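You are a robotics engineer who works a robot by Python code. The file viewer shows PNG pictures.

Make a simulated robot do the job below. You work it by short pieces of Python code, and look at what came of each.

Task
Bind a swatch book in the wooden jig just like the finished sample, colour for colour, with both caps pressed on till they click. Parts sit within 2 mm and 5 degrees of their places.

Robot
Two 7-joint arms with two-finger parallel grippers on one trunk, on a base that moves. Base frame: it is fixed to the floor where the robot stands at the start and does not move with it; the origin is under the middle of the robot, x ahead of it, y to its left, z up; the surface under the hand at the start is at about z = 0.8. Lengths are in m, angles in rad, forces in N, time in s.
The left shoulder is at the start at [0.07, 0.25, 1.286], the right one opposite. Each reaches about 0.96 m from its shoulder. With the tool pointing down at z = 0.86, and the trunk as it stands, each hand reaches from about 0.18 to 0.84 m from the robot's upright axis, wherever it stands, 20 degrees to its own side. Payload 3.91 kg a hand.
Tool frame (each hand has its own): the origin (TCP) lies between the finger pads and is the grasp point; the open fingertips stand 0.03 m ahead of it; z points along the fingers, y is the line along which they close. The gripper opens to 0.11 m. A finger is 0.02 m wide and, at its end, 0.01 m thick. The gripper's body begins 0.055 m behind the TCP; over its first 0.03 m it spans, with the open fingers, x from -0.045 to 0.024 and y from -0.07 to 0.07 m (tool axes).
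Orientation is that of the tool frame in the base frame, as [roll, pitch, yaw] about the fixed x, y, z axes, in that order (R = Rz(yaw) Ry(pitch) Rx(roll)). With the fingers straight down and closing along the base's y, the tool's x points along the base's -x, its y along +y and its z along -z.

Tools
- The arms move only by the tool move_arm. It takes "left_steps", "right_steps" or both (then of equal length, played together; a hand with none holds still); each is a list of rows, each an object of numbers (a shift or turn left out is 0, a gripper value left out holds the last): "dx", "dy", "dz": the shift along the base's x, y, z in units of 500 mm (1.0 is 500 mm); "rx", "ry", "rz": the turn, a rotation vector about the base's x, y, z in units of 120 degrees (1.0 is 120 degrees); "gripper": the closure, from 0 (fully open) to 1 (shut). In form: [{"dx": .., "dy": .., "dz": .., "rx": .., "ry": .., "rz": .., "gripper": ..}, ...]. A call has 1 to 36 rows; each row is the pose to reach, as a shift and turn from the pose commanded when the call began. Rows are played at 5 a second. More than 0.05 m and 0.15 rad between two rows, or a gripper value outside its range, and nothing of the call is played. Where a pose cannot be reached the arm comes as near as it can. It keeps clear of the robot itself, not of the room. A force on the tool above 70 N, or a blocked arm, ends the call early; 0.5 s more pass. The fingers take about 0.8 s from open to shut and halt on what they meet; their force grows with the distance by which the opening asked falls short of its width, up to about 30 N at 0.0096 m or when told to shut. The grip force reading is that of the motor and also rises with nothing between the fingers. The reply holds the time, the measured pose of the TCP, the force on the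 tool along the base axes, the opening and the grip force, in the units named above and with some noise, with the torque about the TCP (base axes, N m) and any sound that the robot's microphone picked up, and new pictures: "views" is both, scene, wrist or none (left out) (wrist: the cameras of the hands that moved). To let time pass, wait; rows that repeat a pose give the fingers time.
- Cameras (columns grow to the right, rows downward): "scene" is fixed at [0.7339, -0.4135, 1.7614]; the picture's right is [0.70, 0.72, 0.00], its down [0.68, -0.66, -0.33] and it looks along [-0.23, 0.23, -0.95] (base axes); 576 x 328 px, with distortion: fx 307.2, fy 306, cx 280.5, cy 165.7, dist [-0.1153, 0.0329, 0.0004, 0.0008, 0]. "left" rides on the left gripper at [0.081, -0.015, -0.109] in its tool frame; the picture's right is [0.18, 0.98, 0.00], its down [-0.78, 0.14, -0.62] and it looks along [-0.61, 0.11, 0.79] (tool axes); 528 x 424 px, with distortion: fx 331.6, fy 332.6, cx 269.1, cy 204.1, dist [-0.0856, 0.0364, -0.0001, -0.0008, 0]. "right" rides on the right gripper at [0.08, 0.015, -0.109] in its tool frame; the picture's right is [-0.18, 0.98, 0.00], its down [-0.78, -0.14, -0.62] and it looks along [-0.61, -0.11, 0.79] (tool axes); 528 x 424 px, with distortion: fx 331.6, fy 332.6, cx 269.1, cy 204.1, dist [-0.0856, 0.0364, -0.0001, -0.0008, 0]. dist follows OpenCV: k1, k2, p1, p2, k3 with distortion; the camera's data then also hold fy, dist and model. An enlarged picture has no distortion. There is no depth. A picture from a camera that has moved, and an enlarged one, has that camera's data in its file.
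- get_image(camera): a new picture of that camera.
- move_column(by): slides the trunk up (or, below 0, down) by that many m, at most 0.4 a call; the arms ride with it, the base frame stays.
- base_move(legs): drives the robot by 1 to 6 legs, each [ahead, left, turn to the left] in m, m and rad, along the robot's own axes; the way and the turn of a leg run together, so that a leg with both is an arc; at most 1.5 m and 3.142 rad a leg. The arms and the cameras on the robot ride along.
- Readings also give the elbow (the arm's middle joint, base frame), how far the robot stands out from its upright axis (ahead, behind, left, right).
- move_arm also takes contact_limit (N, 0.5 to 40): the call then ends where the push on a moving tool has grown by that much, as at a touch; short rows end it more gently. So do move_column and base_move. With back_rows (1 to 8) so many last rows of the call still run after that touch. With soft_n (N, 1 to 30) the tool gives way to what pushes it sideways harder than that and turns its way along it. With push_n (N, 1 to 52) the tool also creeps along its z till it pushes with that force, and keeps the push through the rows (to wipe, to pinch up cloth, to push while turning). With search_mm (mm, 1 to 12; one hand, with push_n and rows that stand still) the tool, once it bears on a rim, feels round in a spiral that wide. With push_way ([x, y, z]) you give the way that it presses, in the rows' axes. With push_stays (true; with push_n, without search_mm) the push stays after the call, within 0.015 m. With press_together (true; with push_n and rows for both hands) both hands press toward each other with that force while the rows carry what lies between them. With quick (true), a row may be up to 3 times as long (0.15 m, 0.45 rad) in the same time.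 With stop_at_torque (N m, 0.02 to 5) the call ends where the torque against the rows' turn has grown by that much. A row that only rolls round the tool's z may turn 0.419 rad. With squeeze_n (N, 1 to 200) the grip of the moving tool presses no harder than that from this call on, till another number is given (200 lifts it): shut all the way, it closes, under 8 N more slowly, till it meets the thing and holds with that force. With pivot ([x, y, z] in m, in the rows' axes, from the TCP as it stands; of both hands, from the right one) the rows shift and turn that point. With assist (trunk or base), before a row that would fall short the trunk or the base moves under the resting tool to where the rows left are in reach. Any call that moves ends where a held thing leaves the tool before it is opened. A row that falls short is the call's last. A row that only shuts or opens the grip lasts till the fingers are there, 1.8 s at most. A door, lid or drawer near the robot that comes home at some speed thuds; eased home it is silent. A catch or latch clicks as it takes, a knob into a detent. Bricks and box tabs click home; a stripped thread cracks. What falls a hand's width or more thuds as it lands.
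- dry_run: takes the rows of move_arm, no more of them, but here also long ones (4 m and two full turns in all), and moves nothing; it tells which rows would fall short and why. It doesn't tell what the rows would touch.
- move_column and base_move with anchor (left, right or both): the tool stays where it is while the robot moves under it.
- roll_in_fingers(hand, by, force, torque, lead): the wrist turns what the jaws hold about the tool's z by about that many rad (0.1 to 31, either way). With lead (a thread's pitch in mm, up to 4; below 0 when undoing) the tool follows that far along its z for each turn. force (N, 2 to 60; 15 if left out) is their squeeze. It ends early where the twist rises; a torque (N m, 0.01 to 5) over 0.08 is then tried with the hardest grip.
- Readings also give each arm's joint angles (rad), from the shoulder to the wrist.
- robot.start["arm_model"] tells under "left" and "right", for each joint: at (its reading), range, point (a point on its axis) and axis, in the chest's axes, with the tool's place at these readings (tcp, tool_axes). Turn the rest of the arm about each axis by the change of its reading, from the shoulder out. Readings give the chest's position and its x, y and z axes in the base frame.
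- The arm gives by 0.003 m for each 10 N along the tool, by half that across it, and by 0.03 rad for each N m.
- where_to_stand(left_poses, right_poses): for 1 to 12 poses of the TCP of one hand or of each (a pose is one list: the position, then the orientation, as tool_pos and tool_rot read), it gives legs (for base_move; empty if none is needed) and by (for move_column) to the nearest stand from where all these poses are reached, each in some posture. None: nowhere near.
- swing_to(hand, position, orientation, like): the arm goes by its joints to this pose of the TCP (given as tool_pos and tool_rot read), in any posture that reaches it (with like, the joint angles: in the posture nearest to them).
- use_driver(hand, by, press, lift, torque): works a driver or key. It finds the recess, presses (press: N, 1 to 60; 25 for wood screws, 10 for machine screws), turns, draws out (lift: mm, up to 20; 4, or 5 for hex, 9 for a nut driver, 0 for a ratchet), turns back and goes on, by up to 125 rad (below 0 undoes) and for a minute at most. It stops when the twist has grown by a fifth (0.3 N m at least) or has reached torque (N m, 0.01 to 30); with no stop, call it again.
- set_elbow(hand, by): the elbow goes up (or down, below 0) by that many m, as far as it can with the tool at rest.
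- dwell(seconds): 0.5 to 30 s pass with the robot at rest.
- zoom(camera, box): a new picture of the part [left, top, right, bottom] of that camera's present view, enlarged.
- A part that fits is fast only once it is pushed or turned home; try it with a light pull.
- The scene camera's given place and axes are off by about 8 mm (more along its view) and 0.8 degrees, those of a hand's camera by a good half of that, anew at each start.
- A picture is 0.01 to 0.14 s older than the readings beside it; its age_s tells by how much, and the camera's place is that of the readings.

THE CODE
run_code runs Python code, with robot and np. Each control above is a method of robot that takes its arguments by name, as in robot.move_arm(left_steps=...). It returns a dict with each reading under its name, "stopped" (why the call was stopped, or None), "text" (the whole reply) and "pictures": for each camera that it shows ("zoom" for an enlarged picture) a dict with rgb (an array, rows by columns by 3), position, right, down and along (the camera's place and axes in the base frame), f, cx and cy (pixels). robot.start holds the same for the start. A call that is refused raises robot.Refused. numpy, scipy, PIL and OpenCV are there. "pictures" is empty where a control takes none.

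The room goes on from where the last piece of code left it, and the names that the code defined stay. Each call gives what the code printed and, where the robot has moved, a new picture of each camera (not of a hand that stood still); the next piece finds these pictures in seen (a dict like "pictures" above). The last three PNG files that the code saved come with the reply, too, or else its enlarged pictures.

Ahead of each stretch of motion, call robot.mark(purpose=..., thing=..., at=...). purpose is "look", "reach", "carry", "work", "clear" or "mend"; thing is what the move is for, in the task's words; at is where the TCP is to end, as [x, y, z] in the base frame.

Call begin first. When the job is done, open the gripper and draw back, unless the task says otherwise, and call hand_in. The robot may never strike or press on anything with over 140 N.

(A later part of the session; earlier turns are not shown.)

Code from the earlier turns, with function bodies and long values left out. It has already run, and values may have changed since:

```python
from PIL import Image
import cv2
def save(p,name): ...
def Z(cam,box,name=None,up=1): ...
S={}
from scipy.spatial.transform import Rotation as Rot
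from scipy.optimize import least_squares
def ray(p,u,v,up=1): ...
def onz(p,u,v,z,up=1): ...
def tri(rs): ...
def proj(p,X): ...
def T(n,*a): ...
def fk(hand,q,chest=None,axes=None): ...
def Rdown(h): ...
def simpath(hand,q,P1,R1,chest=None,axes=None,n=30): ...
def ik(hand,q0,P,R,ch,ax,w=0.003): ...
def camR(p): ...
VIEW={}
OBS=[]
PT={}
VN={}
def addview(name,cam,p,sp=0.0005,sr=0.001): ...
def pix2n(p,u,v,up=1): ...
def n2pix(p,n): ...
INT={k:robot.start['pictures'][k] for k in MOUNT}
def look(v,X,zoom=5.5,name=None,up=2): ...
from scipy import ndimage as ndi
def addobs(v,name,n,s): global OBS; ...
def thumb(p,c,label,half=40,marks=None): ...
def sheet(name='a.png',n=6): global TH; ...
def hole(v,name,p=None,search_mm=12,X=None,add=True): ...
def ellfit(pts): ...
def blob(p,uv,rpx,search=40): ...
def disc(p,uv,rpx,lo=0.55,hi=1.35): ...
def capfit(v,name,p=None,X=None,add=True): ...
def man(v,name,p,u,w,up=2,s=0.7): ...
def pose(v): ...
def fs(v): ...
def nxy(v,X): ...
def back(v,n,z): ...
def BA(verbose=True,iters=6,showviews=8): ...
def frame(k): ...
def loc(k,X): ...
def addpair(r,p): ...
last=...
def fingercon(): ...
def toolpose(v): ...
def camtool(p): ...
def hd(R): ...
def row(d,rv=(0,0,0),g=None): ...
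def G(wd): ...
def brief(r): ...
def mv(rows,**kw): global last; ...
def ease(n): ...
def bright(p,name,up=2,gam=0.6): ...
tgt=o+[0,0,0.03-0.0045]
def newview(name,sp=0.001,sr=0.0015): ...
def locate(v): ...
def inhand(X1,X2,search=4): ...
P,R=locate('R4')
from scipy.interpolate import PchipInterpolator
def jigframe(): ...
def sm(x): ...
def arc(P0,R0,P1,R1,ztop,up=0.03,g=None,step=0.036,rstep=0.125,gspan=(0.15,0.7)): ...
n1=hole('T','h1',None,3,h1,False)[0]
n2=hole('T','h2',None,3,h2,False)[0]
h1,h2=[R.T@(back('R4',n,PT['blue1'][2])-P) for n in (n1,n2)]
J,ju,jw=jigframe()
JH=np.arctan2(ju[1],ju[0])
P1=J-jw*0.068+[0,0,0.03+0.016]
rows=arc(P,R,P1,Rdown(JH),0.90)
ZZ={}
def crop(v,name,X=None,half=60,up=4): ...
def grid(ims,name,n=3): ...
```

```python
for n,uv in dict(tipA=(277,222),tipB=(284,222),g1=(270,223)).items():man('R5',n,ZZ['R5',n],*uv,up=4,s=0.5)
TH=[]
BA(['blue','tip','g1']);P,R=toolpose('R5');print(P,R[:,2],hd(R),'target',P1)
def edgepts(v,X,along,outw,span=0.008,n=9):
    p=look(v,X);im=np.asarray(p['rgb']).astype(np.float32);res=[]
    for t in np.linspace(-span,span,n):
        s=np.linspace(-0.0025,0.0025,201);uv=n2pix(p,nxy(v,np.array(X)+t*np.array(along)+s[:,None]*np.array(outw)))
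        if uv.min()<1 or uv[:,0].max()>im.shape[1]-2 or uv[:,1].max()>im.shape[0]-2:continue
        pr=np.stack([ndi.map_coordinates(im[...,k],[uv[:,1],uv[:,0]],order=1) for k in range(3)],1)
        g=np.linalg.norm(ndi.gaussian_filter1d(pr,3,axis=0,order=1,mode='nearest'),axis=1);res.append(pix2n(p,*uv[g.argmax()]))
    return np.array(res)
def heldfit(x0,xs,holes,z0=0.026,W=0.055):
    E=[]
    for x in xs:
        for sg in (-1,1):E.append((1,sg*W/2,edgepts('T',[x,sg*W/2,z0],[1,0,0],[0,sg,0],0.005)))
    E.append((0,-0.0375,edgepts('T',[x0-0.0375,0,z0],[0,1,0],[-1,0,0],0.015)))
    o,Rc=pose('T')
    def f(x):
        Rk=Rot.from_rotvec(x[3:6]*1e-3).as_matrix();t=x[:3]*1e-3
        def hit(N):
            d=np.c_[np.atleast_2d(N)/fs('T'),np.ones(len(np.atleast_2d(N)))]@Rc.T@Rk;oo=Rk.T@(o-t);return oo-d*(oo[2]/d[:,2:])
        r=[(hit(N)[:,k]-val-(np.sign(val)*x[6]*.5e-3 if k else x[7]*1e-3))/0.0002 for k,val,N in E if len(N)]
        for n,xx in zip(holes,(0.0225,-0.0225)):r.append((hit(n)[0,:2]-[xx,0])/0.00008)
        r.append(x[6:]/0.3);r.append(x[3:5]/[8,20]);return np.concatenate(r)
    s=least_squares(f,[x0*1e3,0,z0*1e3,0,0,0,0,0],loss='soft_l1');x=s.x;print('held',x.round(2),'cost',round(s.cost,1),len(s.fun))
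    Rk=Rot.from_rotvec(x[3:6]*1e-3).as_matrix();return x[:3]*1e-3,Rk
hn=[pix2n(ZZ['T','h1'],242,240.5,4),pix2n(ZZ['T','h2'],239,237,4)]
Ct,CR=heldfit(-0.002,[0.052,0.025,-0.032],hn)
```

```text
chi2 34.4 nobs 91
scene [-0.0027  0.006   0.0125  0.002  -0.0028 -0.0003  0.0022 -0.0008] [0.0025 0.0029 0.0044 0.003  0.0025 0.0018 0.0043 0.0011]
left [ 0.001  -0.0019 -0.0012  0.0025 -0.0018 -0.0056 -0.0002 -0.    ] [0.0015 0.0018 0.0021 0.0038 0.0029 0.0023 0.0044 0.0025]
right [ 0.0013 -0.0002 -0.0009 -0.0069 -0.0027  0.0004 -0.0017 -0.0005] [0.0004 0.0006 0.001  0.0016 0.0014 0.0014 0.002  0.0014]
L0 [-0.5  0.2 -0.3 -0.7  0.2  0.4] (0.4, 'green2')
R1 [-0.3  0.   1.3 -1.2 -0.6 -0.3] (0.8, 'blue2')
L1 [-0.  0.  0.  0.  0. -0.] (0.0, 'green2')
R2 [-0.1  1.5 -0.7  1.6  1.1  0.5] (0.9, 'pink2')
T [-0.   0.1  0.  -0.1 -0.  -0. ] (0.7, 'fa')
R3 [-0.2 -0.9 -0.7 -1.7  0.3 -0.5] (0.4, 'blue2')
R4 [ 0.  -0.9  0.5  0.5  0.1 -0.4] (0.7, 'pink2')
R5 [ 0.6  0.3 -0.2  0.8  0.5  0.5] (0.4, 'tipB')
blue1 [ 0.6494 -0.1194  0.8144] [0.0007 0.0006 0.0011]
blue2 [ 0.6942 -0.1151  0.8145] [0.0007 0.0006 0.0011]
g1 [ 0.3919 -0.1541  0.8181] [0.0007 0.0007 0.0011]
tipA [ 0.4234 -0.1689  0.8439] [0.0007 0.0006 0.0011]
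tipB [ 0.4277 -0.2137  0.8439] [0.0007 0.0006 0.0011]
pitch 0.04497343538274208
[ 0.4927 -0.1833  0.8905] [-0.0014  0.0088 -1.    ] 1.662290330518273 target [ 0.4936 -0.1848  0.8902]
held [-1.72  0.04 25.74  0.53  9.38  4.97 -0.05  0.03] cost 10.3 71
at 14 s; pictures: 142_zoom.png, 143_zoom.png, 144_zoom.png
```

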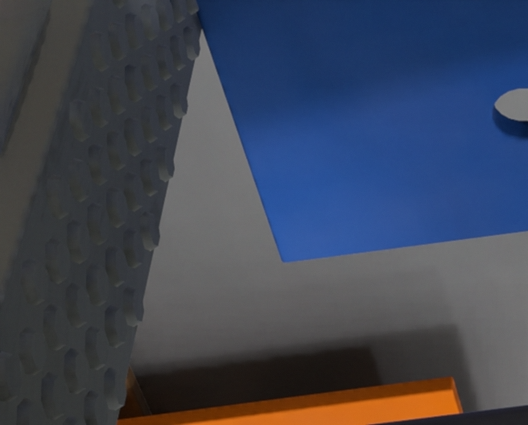

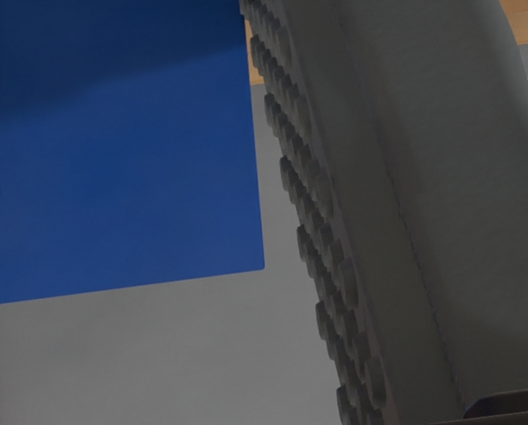

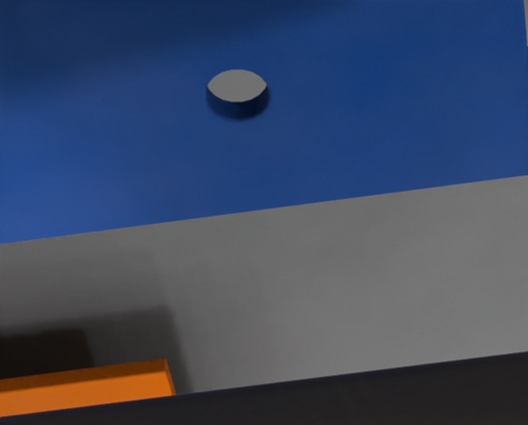

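```python
def cardgoal(gap,backoff=0.0):
    J,ju,jw=jigframe();Rg=Rdown(np.arctan2(ju[1],ju[0]))@CR.T
    return J-ju*backoff+[0,0,0.0025+gap]-Rg@Ct,Rg
Pg,Rg=cardgoal(0.003,0.0018);d=Pg-P;rv=Rot.from_matrix(Rg@R.T).as_rotvec();print(d,rv)
rows=[row([d[0]*a,d[1]*a,d[2]*b],rv*a) for a,b in [(0.15,0.03),(0.42,0.12),(0.7,0.25),(0.9,0.45),(1,0.72),(1,1),(1,1)]]
mv(rows)
p=newview('R6');print(camtool(p)[0],Pg)
h1=Ct+CR@[0.0225,0,0];h2=Ct+CR@[-0.0225,0,0]
grid([crop('T','h1',h1),crop('T','h2',h2)],'a.png',2)
```

```text
[-0.0667 -0.0118 -0.0154] [0.0005 0.     0.0089]
t 15.9 stopped None pos [0.4274, -0.1955, 0.8764] rot [3.141, 0.011, -1.474] F [0.9, -0.1, -0.3] T [-0.01, 0.01, 0.05] w 0.0541 grip 14.6 q [0.288, 1.548, -0.976, 2.168, 1.124, -1.025, -0.691] elbow [0.2334, -0.4475, 1.2671]
   right joints allow a turn about the tool's z of [3.665, -2.269]
[ 0.4274 -0.1949  0.8753] [ 0.426  -0.1951  0.8751]
at 16 s; pictures: scene, right, a.png
```

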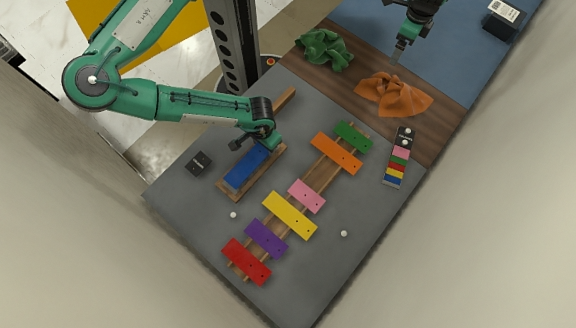

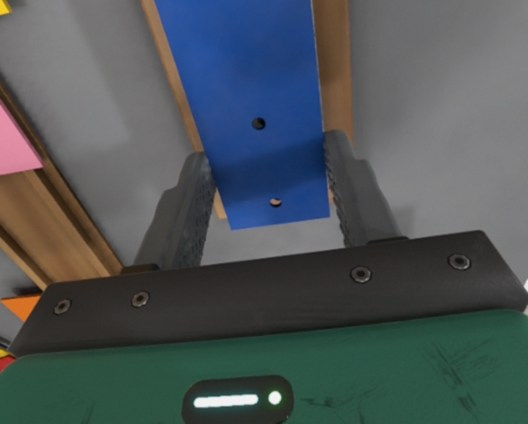

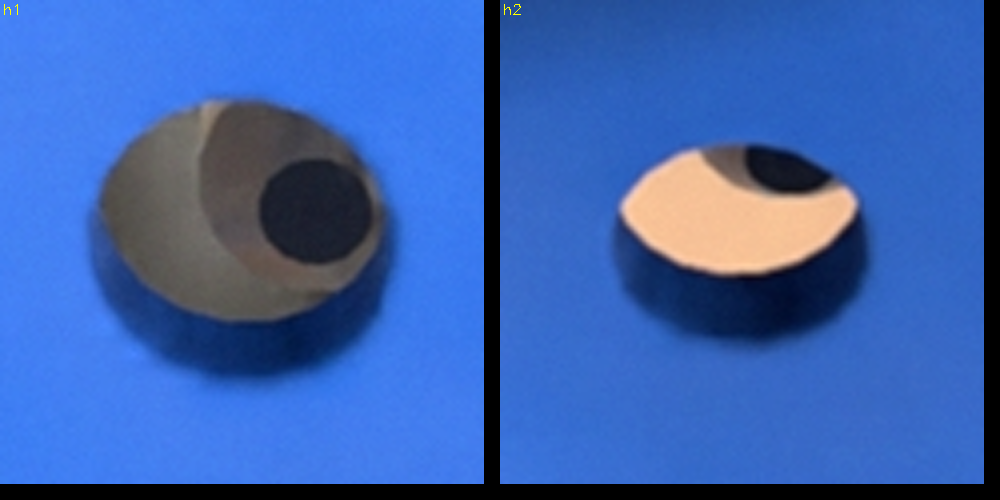

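```python
def tipsfix(v,uvB,uvA):
    global P,R
    if uvB:addobs(v,'tipB',pix2n(ZZ['T','h1'],*uvB,4),0.6/ZZ['T','h1']['f'])
    if uvA:addobs(v,'tipA',pix2n(ZZ['T','h2'],*uvA,4),1.0/ZZ['T','h2']['f'])
    P,R=locate(v)
    for n in ['tipB','tipA']:print(n,'in card frame',(CR.T@(R.T@(PT[n]-P)-Ct)*1000).round(2))
    Pg,Rg=cardgoal(0.0);J=jigframe()[0];d=J+[0,0,0.0025]-(P+R@Ct);print('shift to tips',(d*1000).round(2),'rv',Rot.from_matrix(Rg@R.T).as_rotvec());return d
d=tipsfix('R6',(316,211),(294,155))
```

```text
R6 VN [-0.5 -0.6  0.4  0.   0.2  0.1] maxres 0.6 tool [ 0.427  -0.1955  0.8756] z [-0.0021  0.0105 -0.9999] hd 1.6694
tipB in card frame [20.16  0.96  5.94]
tipA in card frame [-24.81   1.04   6.04]
shift to tips [-1.22  2.23 -3.48] rv [-0.0012 -0.0006  0.0018]
at 16 s; pictures: none, as the robot has not moved
```

```python
def thread(d,zfloor,lim=6):
    rv=Rot.from_matrix(cardgoal(0)[1]@R.T).as_rotvec();dz=zfloor+0.0008+0.03-P[2]
    zs=[d[2]*0.25,d[2]*0.7,d[2]-0.001,d[2]-0.003];zs+=list(np.linspace(zs[-1],dz,int(np.ceil((zs[-1]-dz)/0.0042))+1)[1:])
    return mv([row([d[0],d[1],z],rv) for z in zs+[dz,dz]],contact_limit=lim)
thread(d,PT['g1'][2]);
```

```text
t 18.3 stopped None pos [0.4251, -0.1923, 0.8493] rot [3.141, 0.011, -1.474] F [-0.2, 1.6, -0.7] T [-0.01, 0.01, 0.01] w 0.0541 grip 14.9 q [0.264, 1.497, -0.995, 2.128, 1.068, -1.007, -0.679] elbow [0.2394, -0.4435, 1.2449]
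   left_mean force [0.32, -0.39, -0.39]
   right_mean force [-0.27, 0.25, -0.47]
   right joints allow a turn about the tool's z of [3.665, -2.269]
at 18 s; pictures: scene, right
```

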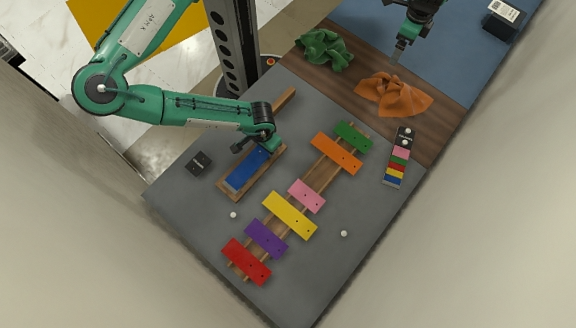

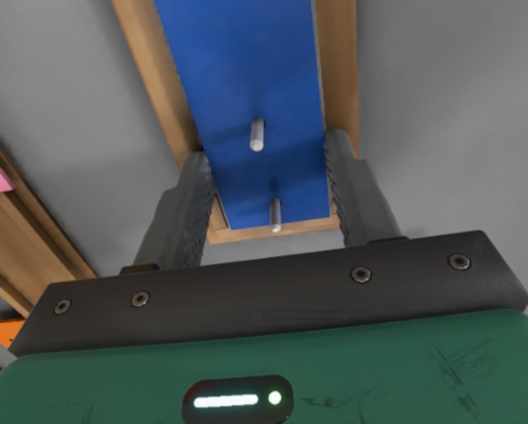

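```python
def circfit(v,X,circles,p=None,search=0.003,label=''):
    """best level position of a set of coaxial circles (radius, dz) by edge strength"""
    X=np.array(X,float)
    if p is None:p=look(v,X)
    im=cv2.GaussianBlur(np.asarray(p['rgb']).astype(np.float32),(0,0),0.9);gx=cv2.Sobel(im,cv2.CV_32F,1,0);gy=cv2.Sobel(im,cv2.CV_32F,0,1)
    a=np.linspace(0,2*np.pi,72,endpoint=False);U=[];N=[]
    for r_,dz in circles:
        uv=n2pix(p,nxy(v,X+np.c_[r_*np.cos(a),r_*np.sin(a),0*a+dz]));t=np.roll(uv,-1,0)-np.roll(uv,1,0);t/=np.linalg.norm(t,axis=1)[:,None];U.append(uv);N.append(np.c_[-t[:,1],t[:,0]])
    U=np.vstack(U);N=np.vstack(N);o,Rc=pose(v);s=p['f']/((X-o)@Rc[:,2])
    def score(D):
        Q=(U[None]+D[:,None]).astype(np.float32);x=cv2.remap(gx,Q[...,0],Q[...,1],cv2.INTER_LINEAR);y=cv2.remap(gy,Q[...,0],Q[...,1],cv2.INTER_LINEAR)
        return np.sqrt(np.linalg.norm(x*N[:,0][None,:,None]+y*N[:,1][None,:,None],axis=2)).mean(1)
    best=np.zeros(2)
    for rng,st in [(min(search*s,80),1),(1.5,0.1)]:
        g=np.arange(-rng,rng+1e-6,st);D=best+np.array(np.meshgrid(g,g)).reshape(2,-1).T;sc_=score(D);best=D[sc_.argmax()]
    c=n2pix(p,nxy(v,X))+best;half=int(1.7*max(r_ for r_,_ in circles)*s);thumb(p,c,f'{v} {label}',half)
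    for q in (U+best)[::3]:cv2.circle(TH[-1],tuple(int(round(x)) for x in (q-c)*200/(2*half+1)+99.5),0,(255,255,0),-1)
    return pix2n(p,*c),p['f']
def tips(v,which=('tipA','tipB')):
    for k in which:
        n,f=circfit(v,PT[k],[(0.00125,0),(0.0025,-0.00125)],label=k);addobs(v,k,n,0.6/f)
p=newview('R7');tips('R7');P,R=locate('R7')
def pregrasp(k,off,above=0.012):
    o,u,w=frame(k);return o+u*off+[0,0,0.03+above],Rdown(np.arctan2(u[1],u[0]))
def release_and_reach(prev,thing,P1,R1,wd=0.075,ztop=0.905,wd2=None,drop=0.0165):
    robot.mark(purpose='clear',thing=prev,at=[float(x) for x in P+[0,0,0.035]])
    mv([row([0,0,0],g=G(wd))])
    robot.mark(purpose='reach',thing=thing,at=[float(x) for x in P1-[0,0,drop]])
    rows=arc(P,R,P1,R1,ztop,up=max(0.012,0.882-P[2]),g=None if wd2 is None else (G(wd),G(wd2)));t=robot.dry_run(right_steps=rows)['text'];print(len(rows),t);assert 'every row' in t
    mv(rows)
sheet('a.png')
release_and_reach('blue swatch','yellow swatch',*pregrasp('yellow',0.0))
look('S',jigframe()[0]-jigframe()[1]*0.06,3.6,'b.png');
```

```text
R7 VN [ 0.7  0.1 -0.8 -0.4 -0.2  0.8] maxres 0.8 tool [ 0.4254 -0.1935  0.8493] z [-0.0012  0.0104 -0.9999] hd 1.6695
t 18.9 stopped None pos [0.4253, -0.192, 0.8492] rot [-3.139, 0.004, -1.472] F [0.0, 0.0, 0.3] T [0.03, 0.0, -0.04] w 0.0752 grip 0.2 q [0.264, 1.496, -0.995, 2.131, 1.058, -1.011, -0.67] elbow [0.2395, -0.4431, 1.2453]
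   left_mean force [0.08, 0.17, 0.21]
   right_mean force [-0.04, -0.31, -0.28]
   right joints allow a turn about the tool's z of [3.665, -2.269]
17 every row is in reach
t 22.7 stopped None pos [0.6853, -0.28, 0.8532] rot [3.141, -0.004, -3.043] F [0.0, 0.2, 0.0] T [-0.02, 0.01, -0.02] w 0.0752 grip 0.1 q [0.642, 1.08, -0.813, 1.257, 1.227, -1.358, 0.199] elbow [0.3313, -0.3691, 1.1348]
   right joints allow a turn about the tool's z of [2.793, -3.142]
at 23 s; pictures: scene, right, a.png, b.png
```

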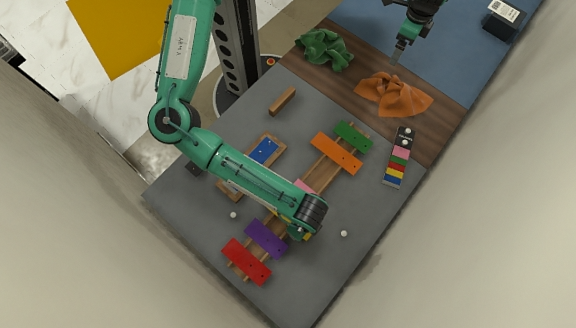

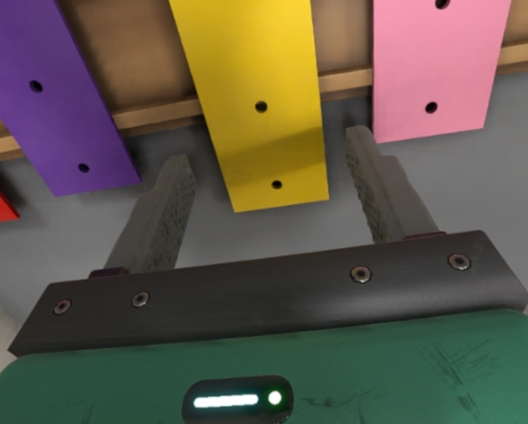

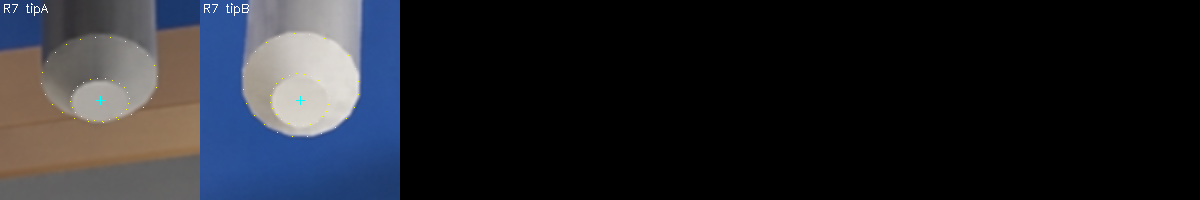

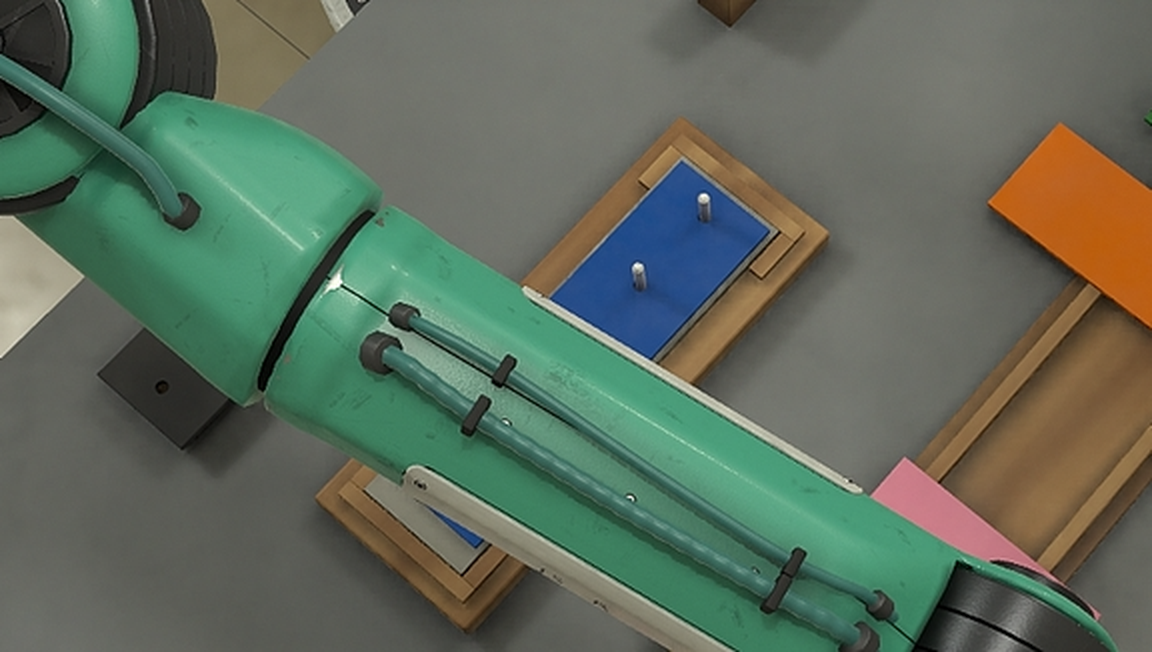

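```python
CMD=list(pregrasp('yellow',0.0))
def mv(rows,**kw):
    global last
    last=robot.move_arm(right_steps=rows,**kw);brief(last);e=rows[-1]
    CMD[0]=CMD[0]+0.5*np.array([e['dx'],e['dy'],e['dz']]);CMD[1]=Rot.from_rotvec(np.radians(120)*np.array([e['rx'],e['ry'],e['rz']])).as_matrix()@CMD[1]
    return last
def cmderr():print('actual-cmd',((P-CMD[0])*1000).round(1),(Rot.from_matrix(R@CMD[1].T).as_rotvec()*1000).round(1))
def grasp(k,off,depth=0.0045):
    tgt,Rg=pregrasp(k,off,-depth);d=tgt-P;rv=Rot.from_matrix(Rg@R.T).as_rotvec();print(d,rv)
    assert np.linalg.norm(d[:2])<0.007 and -0.026<d[2]<-0.008
    mv([row(d*[min(1,1.5*s),min(1,1.5*s),s],rv*s) for s in ease(3)]+[row(d,rv),row(d,rv,1)])
p=newview('R8')
for k in ['yellow1','yellow2','purple1','purple2','pink2']:hole('R8',k,search_mm=5)
P,R=locate('R8');cmderr()
grasp('yellow',0.0)
p=newview('R9')
for k in ['purple1','purple2','pink1','pink2']:hole('R9',k,search_mm=5)
P,R=locate('R9');cmderr()
def held(x0,xs,z0=0.0256):
    global Ct,CR,h1,h2
    hn=[circfit('T',[x0+s,0,z0],[(0.0031,0)],label='h',search=0.004)[0] for s in (0.0225,-0.0225)]
    x0=np.mean([back('T',n,z0)[0] for n in hn])
    Ct,CR=heldfit(x0,xs,hn,z0);h1=Ct+CR@[0.0225,0,0];h2=Ct+CR@[-0.0225,0,0]
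held(0,[0.052,0.025,-0.03])
sheet()
```

```text
R8 VN [-0.8 -0.5  0.1  1.5  2.2  2.1] maxres 2.5 tool [ 0.6842 -0.2812  0.8539] z [-0.0051 -0.0001 -1.    ] hd 0.099
actual-cmd [ 0.4 -1.2 -2.5] [-0.   5.1  5.5]
[-0.0004  0.0012 -0.014 ] [ 0.     -0.0051 -0.0055]
t 24.9 stopped None pos [0.6848, -0.2788, 0.8423] rot [-3.133, -0.003, -3.051] F [0.1, -0.1, 2.1] T [0.08, 0.06, -0.01] w 0.054 grip 14.4 q [0.634, 1.065, -0.819, 1.244, 1.211, -1.34, 0.209] elbow [0.3323, -0.3666, 1.1247]
   left_mean force [0.17, 0.07, 0.19]
   right_mean force [0.09, -0.23, 0.69]
   right joints allow a turn about the tool's z of [2.793, -3.142]
R9 VN [ 0.7 -0.9 -0.7 -0.8  1.2  0.2] maxres 0.9 tool [ 0.6837 -0.2787  0.8424] z [-0.003 -0.008 -1.   ] hd 0.0919
actual-cmd [0.4 0.1 0. ] [-8.1  8.2  4. ]
held [ 0.27  0.05 27.99  1.03 -3.87 -3.88 -0.1   0.11] cost 0.7 71
at 25 s; pictures: scene, right, a.png
```

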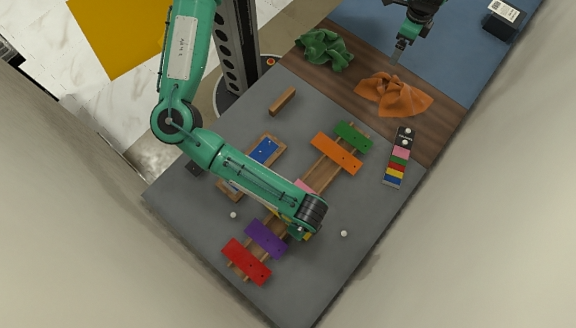

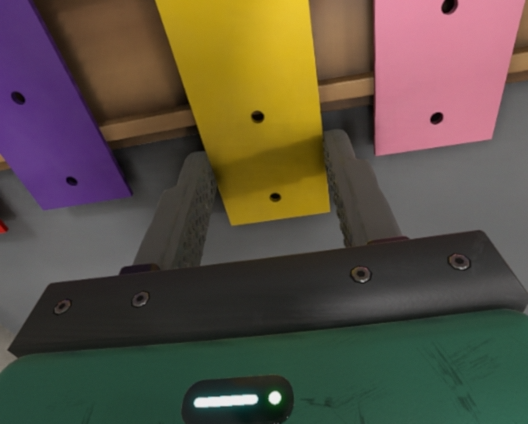

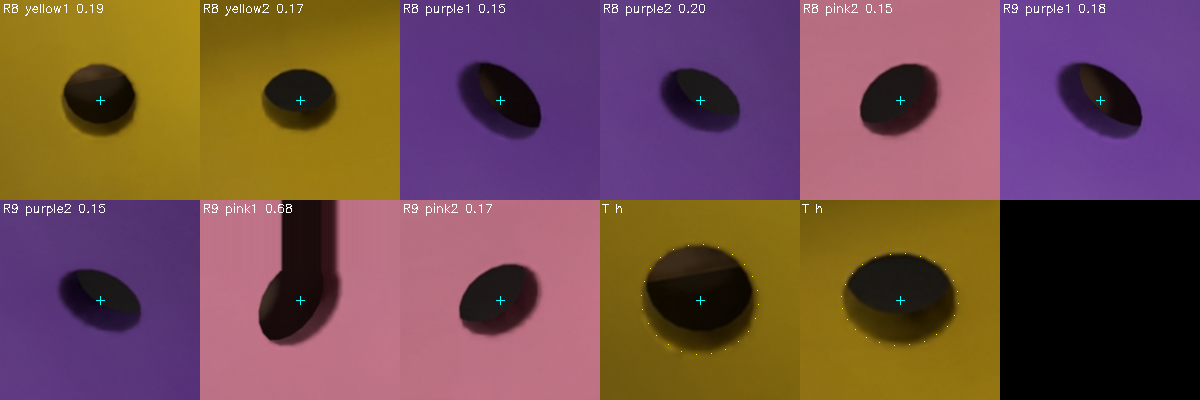

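```python
OBS=[o for o in OBS if not(o[0]=='R9' and o[1]=='pink1')]
robot.mark(purpose='carry',thing='yellow swatch',at=[float(x) for x in [J[0],J[1],0.852]])
mv([row([0,0,z]) for z in (0.004,0.011,0.016)])
held(0,[0.052,0.025,-0.03],0.028);TH=[]
bright(look('T',[0,-0.028,0.027],5),'a.png')
```

```text
t 26.0 stopped None pos [0.684, -0.2776, 0.8571] rot [-3.135, 0.001, -3.05] F [0.6, -0.1, 0.8] T [-0.03, 0.0, 0.01] w 0.054 grip 14.2 q [0.641, 1.084, -0.81, 1.276, 1.218, -1.361, 0.223] elbow [0.3273, -0.3702, 1.134]
   right joints allow a turn about the tool's z of [2.793, -3.142]
held [ 0.21  0.03 28.12  0.29 -3.73 -3.96 -0.03  0.05] cost 0.3 71
at 26 s; pictures: scene, right, a.png
```

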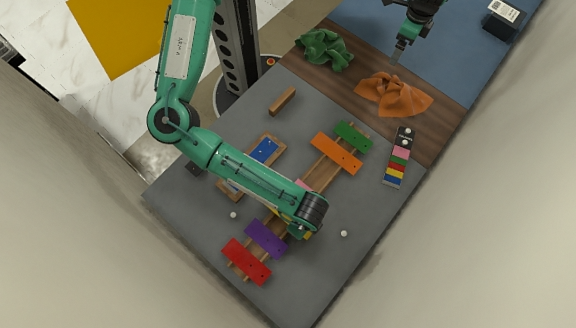

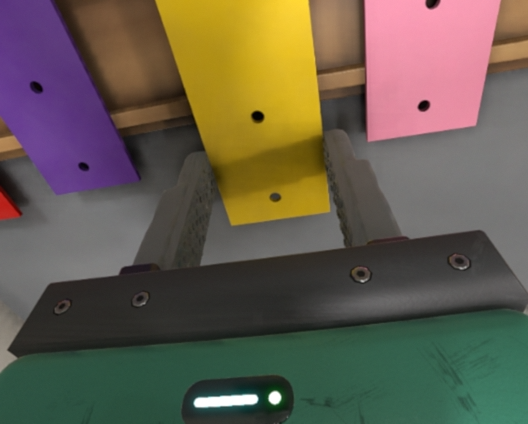

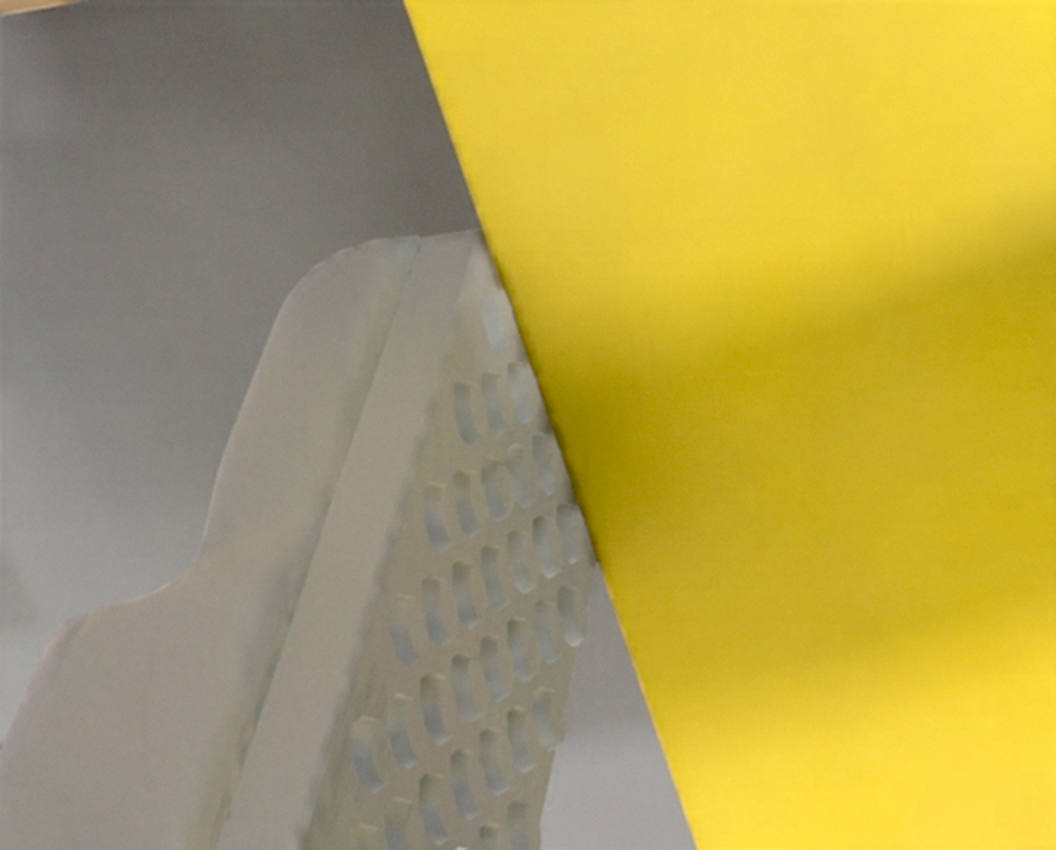

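```python
def travel(P1,R1,ztop,up,g=None,lead=0.008):
    P0,R0=CMD;rows=arc(P0,R0,np.array(P1)+[0,0,lead],R1,ztop,up=up,g=g);rv=Rot.from_matrix(R1@R0.T).as_rotvec()
    rows+=[row(P1-P0+[0,0,lead*k],rv) for k in (0.45,0.12,0,0)]
    t=robot.dry_run(right_steps=rows)['text'];print(len(rows),t);assert 'every row' in t
    return mv(rows)
def hover(v,up=0.025):
    Pg,Rg=cardgoal(0.0035,0.0025);travel(Pg,Rg,0.905,up)
    p=newview(v);print(camtool(p)[0],Pg)
    grid([crop('T','h1',h1),crop('T','h2',h2)],'a.png',2)
hover('R10',0.012)
```

```text
20 every row is in reach
t 30.1 stopped None pos [0.4257, -0.1928, 0.8789] rot [-3.141, -0.006, -1.472] F [0.4, 1.1, -0.3] T [0.03, 0.01, 0.01] w 0.054 grip 13.8 q [0.279, 1.546, -0.96, 2.182, 1.107, -1.047, -0.672] elbow [0.2384, -0.4448, 1.2629]
   right joints allow a turn about the tool's z of [3.665, -2.269]
[ 0.4255 -0.1945  0.8788] [ 0.4258 -0.1935  0.878 ]
at 30 s; pictures: scene, right, a.png
```

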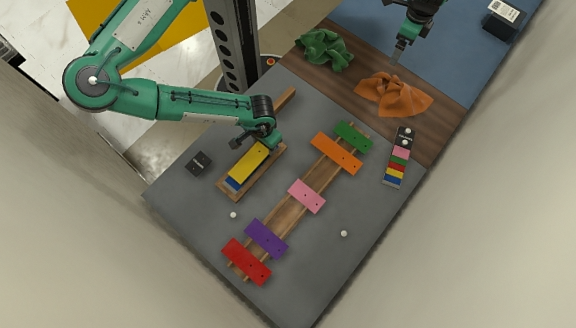

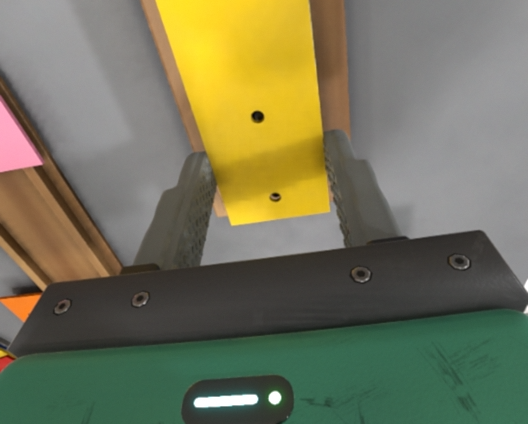

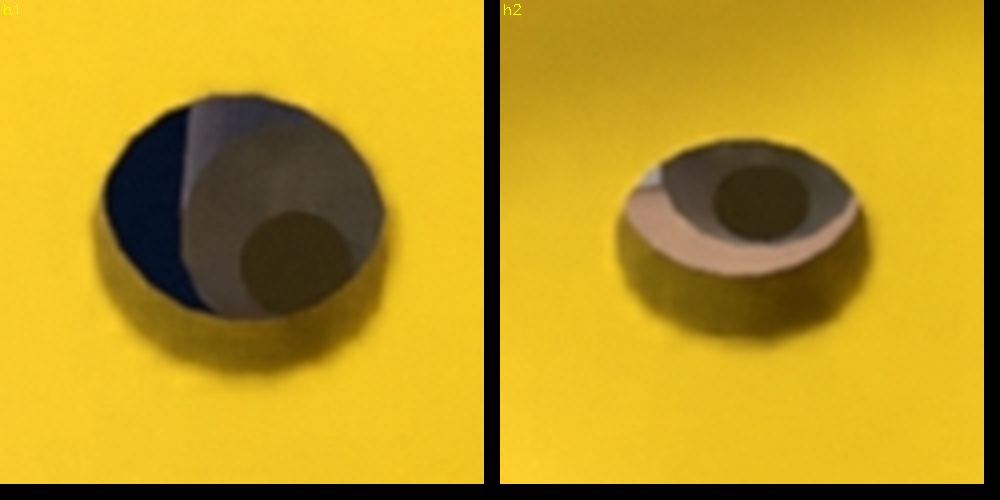

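```python
d=tipsfix('R10',(296,264),(261,202));cmderr()
def floor(n):return PT['g1'][2]+0.0025*n+max(0,Ct[2]+0.0025-0.03)
assert np.linalg.norm(d[:2])<0.005
thread(d,floor(1));
```

```text
R10 VN [ 0.4  0.4 -0.9 -0.3 -0.1  0.3] maxres 0.9 tool [ 0.426  -0.1941  0.8779] z [ 0.0009 -0.004  -1.    ] hd 1.6691
tipB in card frame [19.33  0.29  5.84]
tipA in card frame [-25.64  -0.01   5.87]
shift to tips [-0.46  3.13 -3.35] rv [ 0.0002  0.0008 -0.0068]
actual-cmd [ 0.2 -0.6 -0.1] [-0.2 -0.8  6.8]
t 32.5 stopped None pos [0.4269, -0.1897, 0.8524] rot [-3.141, -0.005, -1.482] F [0.5, -0.3, 0.1] T [0.02, 0.0, 0.01] w 0.054 grip 13.8 q [0.26, 1.489, -0.976, 2.138, 1.056, -1.04, -0.653] elbow [0.2408, -0.4411, 1.2437]
   left_mean force [0.16, -0.04, 0.4]
   right_mean force [-0.44, 0.1, -0.16]
   right joints allow a turn about the tool's z of [3.665, -2.269]
at 33 s; pictures: scene, right
```

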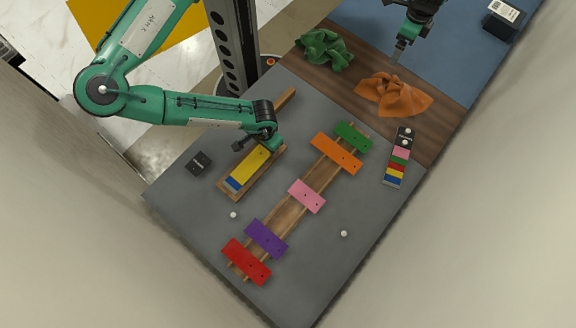

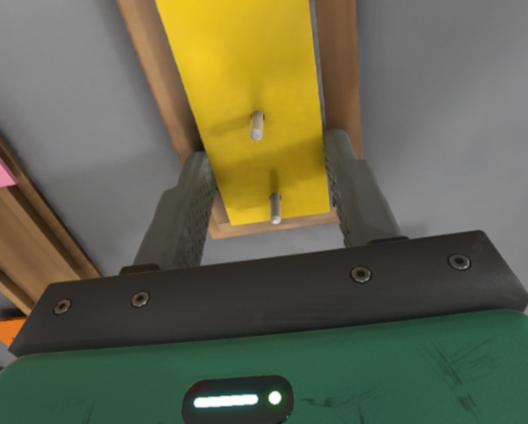

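```python
p=newview('R11');tips('R11');P,R=locate('R11');cmderr();TH=[]
def rawn(cam,u,v):
    I=INT[cam];K=np.array([[I['f'],0,I['cx']],[0,I['fy'],I['cy']],[0,0,1]]);return cv2.undistortPoints(np.array([[[u,v]]],float),K,np.array(I['dist']))[0,0]
for uv,z in [((27,72),0),((100,139),0),((147,182),0),((141,197),0.797),((200,255),0.797),((275,326),0.797)]:
    X=back('S',rawn('scene',*uv),z);print(X,loc('red',X))
for uv in [(0,243),(425,651)]:print('table edge',loc('red',back('S',pix2n(S['rack1'],*uv,2),0.797)))
o,Rc=pose('T')
for uv in [(9,349),(0,372),(45,276)]:
    dd=Rc@np.r_[rawn('right',*uv),1];print('hand',o+dd*(0.022-o[0])/dd[0])
S['hand']=Z('scene',[225,85,315,175],'a.png',2);S['wall']=Z('scene',[90,130,190,220],'b.png',2)
```

```text
R11 VN [ 0.8 -0.8  0.  -0.5 -0.2  2.8] maxres 1.9 tool [ 0.4255 -0.1902  0.852 ] z [-0.0009 -0.0042 -1.    ] hd 1.6617
actual-cmd [ 0.2  0.1 -0.1] [-0.7  0.1  6.3]
[-1.541 -0.835 -0.   ] [-2248.9  -154.4  -814.4]
[-0.6507 -0.7114  0.    ] [-1351.   -115.1  -814.4]
[-0.1908 -0.6513  0.    ] [-887.5  -98.5 -814.4]
[ 0.2578 -0.5891  0.797 ] [-434.9  -78.9  -17.4]
[ 0.5317 -0.5633  0.797 ] [-159.8  -79.   -17.4]
[ 0.8317 -0.5372  0.797 ] [141.3 -81.2 -17.4]
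table edge [-182.3  -75.2  -17.4]
table edge [ -1.3 -75.  -17.4]
hand [ 0.022  -0.0551 -0.0734]
hand [ 0.022  -0.0536 -0.0786]
hand [ 0.022  -0.0585 -0.0518]
at 33 s; pictures: a.png, b.png
```

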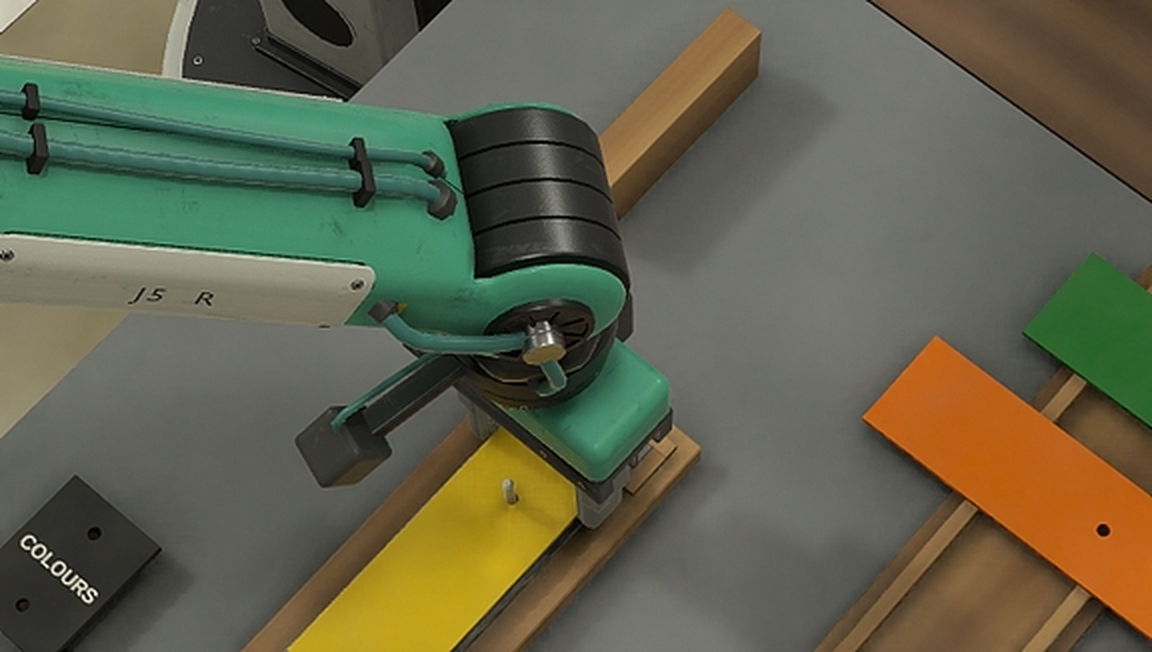

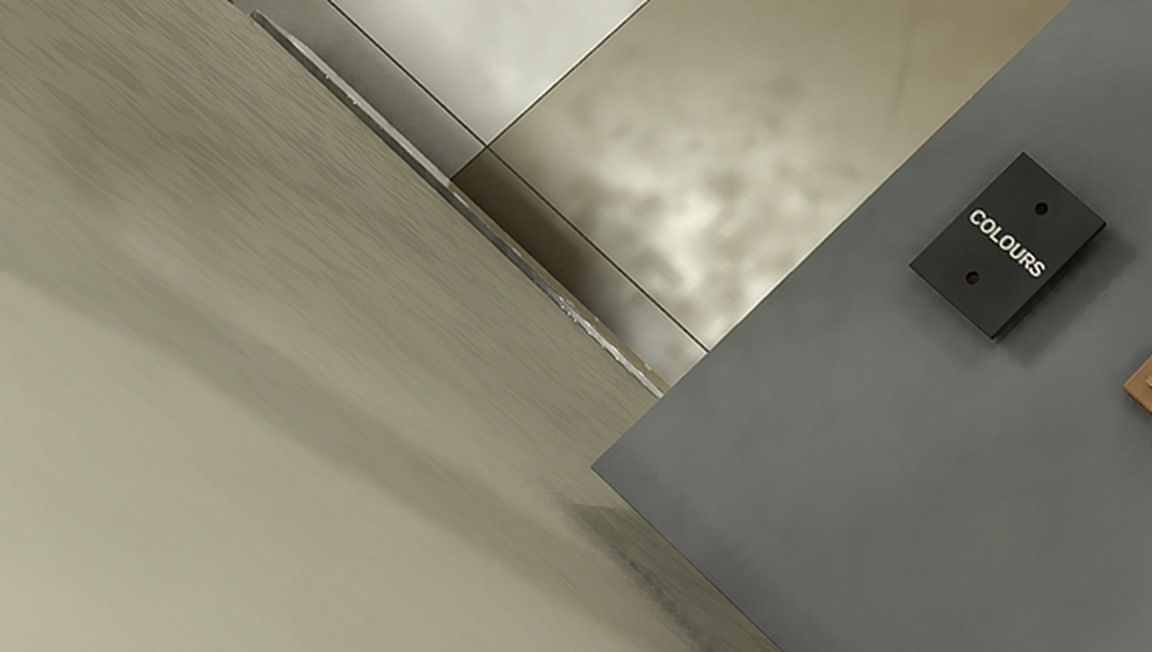

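```python
for uv in [(445,185),(660,398)]:print('wall',loc('red',back('S',pix2n(S['wall'],*uv,2),0.07)))
def release_and_reach(prev,thing,P1,R1,wd=0.075,ztop=0.905,wd2=None,drop=0.0165):
    robot.mark(purpose='clear',thing=prev,at=[float(x) for x in [CMD[0][0],CMD[0][1],0.884]])
    mv([row([0,0,0],g=G(wd))])
    robot.mark(purpose='reach',thing=thing,at=[float(x) for x in P1-[0,0,drop]])
    travel(P1,R1,ztop,max(0.012,0.884-CMD[0][2]),g=None if wd2 is None else (G(wd),G(wd2)))
release_and_reach('yellow swatch','red swatch',*pregrasp('red',0.010))
p=newview('R12')
for k in ['red1','red2','purple1','purple2']:hole('R12',k,search_mm=5)
P,R=locate('R12');cmderr();sheet()
```

```text
wall [-1102.    -88.8  -744.4]
wall [-821.3  -94.9 -744.4]
t 33.1 stopped None pos [0.4266, -0.1902, 0.8523] rot [3.14, -0.003, -1.482] F [0.9, -0.4, -0.4] T [0.0, -0.04, -0.01] w 0.0753 grip 0.0 q [0.258, 1.489, -0.977, 2.138, 1.058, -1.037, -0.656] elbow [0.2408, -0.4411, 1.2437]
   left_mean force [0.03, 0.16, 0.14]
   right_mean force [0.04, -0.28, 0.09]
   right joints allow a turn about the tool's z of [3.665, -2.269]
21 every row is in reach
t 37.8 stopped None pos [0.6946, -0.4686, 0.8549] rot [3.14, -0.005, -3.043] F [0.4, 0.0, -0.1] T [-0.03, -0.02, -0.02] w 0.0753 grip 0.0 q [0.761, 1.07, -0.798, 0.689, 1.318, -1.318, -0.349] elbow [0.3491, -0.3589, 1.1484]
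   right joints allow a turn about the tool's z of [3.316, -2.618]
R12 VN [0.1 0.1 1.  0.  0.9 1.6] maxres 1.1 tool [ 0.6938 -0.4697  0.856 ] z [-0.0043 -0.0002 -1.    ] hd 0.0993
actual-cmd [ 0.5 -0.9 -0.4] [-0.2  4.3  5. ]
at 38 s; pictures: scene, right, a.png
```

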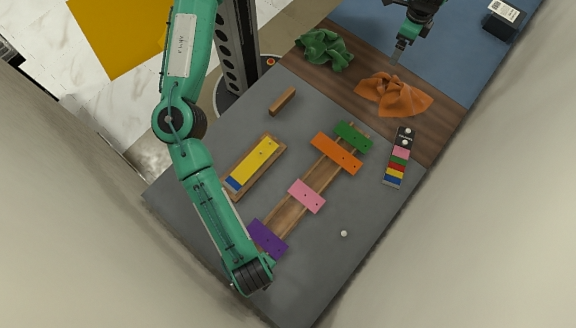

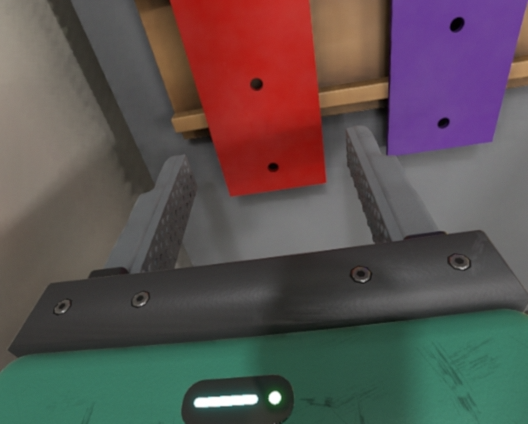

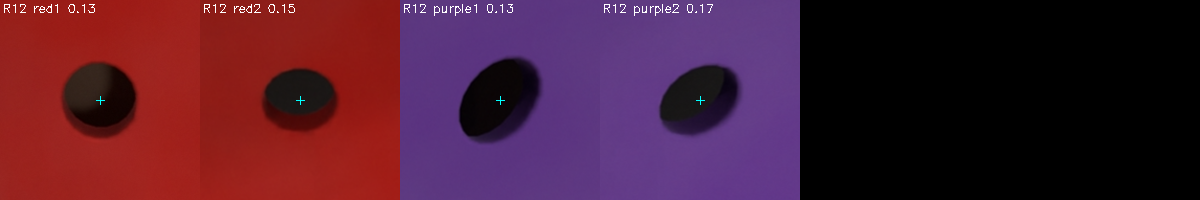

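```python
P,R=CMD;grasp('red',0.010,0.004)
held(0.010,[0.052,0.025,-0.022],0.026);sheet('b.png')
assert 0.052<last['right_width']<0.056 and 0.024<Ct[2]<0.0282
robot.mark(purpose='carry',thing='red swatch',at=[float(x) for x in [*cardgoal(0)[0][:2],0.854]])
hover('R13')
```

```text
[ 0.     0.    -0.016] [ 0. -0. -0.]
t 40.1 stopped None pos [0.6942, -0.4676, 0.8403] rot [-3.142, -0.004, -3.041] F [-0.4, -0.3, 1.5] T [-0.06, -0.01, 0.02] w 0.0547 grip 15.1 q [0.756, 1.044, -0.796, 0.651, 1.311, -1.297, -0.368] elbow [0.3526, -0.3556, 1.1386]
   left_mean force [0.02, 0.03, -0.22]
   right_mean force [-0.01, -0.06, 0.08]
   right joints allow a turn about the tool's z of [3.316, -2.618]
held [10.51 -0.03 26.54 -0.74 -3.05 -4.97 -0.11  0.05] cost 11.9 71
21 every row is in reach
t 45.1 stopped None pos [0.4251, -0.1816, 0.874] rot [-3.141, -0.008, -1.481] F [0.9, 0.0, -0.2] T [-0.01, 0.02, -0.01] w 0.0547 grip 14.8 q [0.283, 1.511, -0.958, 2.185, 1.082, -1.077, -0.639] elbow [0.2341, -0.4465, 1.2506]
   right joints allow a turn about the tool's z of [3.665, -2.269]
[ 0.424  -0.1839  0.8746] [ 0.4248 -0.1833  0.8764]
at 45 s; pictures: scene, right, b.png, a.png
```

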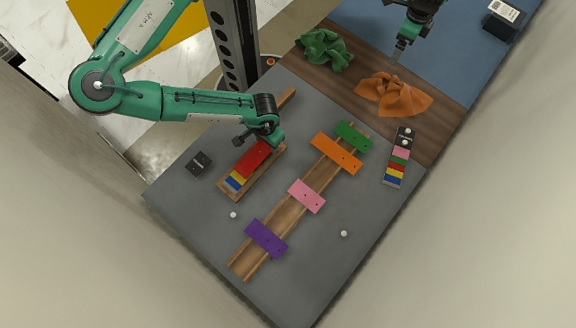

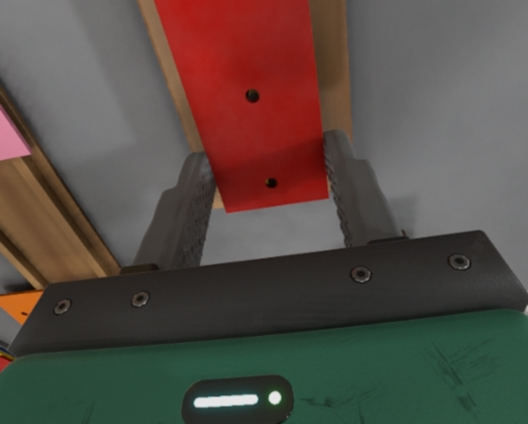

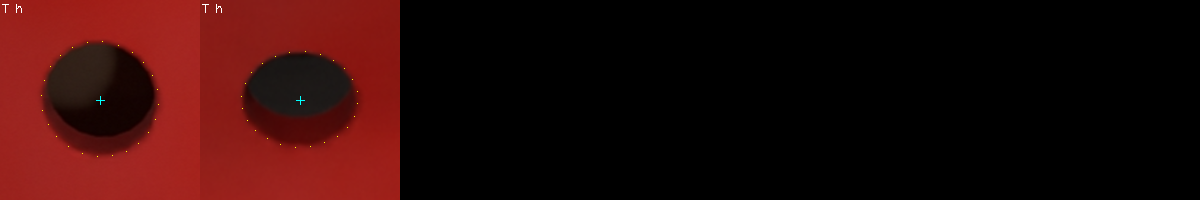

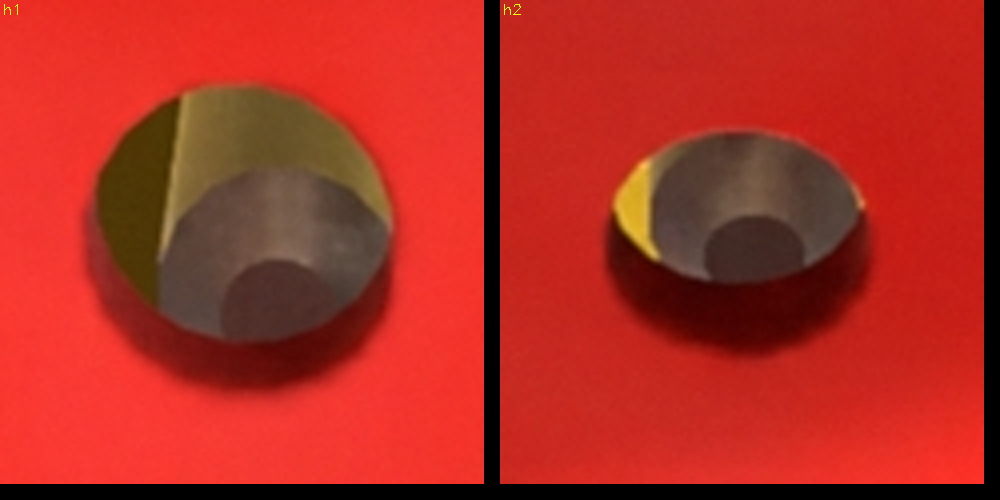

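```python
print(last['chest position'],last['trunk travel left (down, up)'])
d=tipsfix('R13',(278,316),(254.5,256));cmderr()
assert np.linalg.norm(d[:2])<0.0045
thread(d,floor(2));
p=newview('R14');tips('R14');P,R=locate('R14');cmderr();sheet()
```

```text
[-0.0027, 0.1615, 1.2874] [-0.721, 0.219]
R13 VN [ 0.7  0.3 -0.5 -0.3 -0.2  1.1] maxres 1.1 tool [ 0.4248 -0.1836  0.874 ] z [ 0.0002 -0.0042 -1.    ] hd 1.6611
tipB in card frame [19.62 -0.07  3.63]
tipA in card frame [-25.36  -0.06   3.62]
shift to tips [-0.21  2.86 -1.13] rv [ 0.0013 -0.0008  0.0002]
actual-cmd [-0.  -0.3 -2.4] [-1.3  0.8 -0.2]
t 47.3 stopped None pos [0.4264, -0.1787, 0.8556] rot [3.14, -0.008, -1.481] F [-1.1, -0.3, -0.3] T [0.0, 0.01, 0.0] w 0.0547 grip 15.5 q [0.269, 1.468, -0.97, 2.154, 1.045, -1.075, -0.634] elbow [0.2393, -0.4403, 1.2318]
   left_mean force [0.05, -0.06, 0.07]
   right_mean force [-0.97, -0.54, 0.34]
   right joints allow a turn about the tool's z of [3.665, -2.269]
R14 VN [-0.4 -0.6 -0.5 -0.4  0.1  0.9] maxres 0.6 tool [ 0.4251 -0.1799  0.8551] z [-0.0006 -0.0058 -1.    ] hd 1.6612
actual-cmd [ 0.5  0.5 -1.1] [-4.1  2.4 -0.3]
at 47 s; pictures: scene, right, a.png
```

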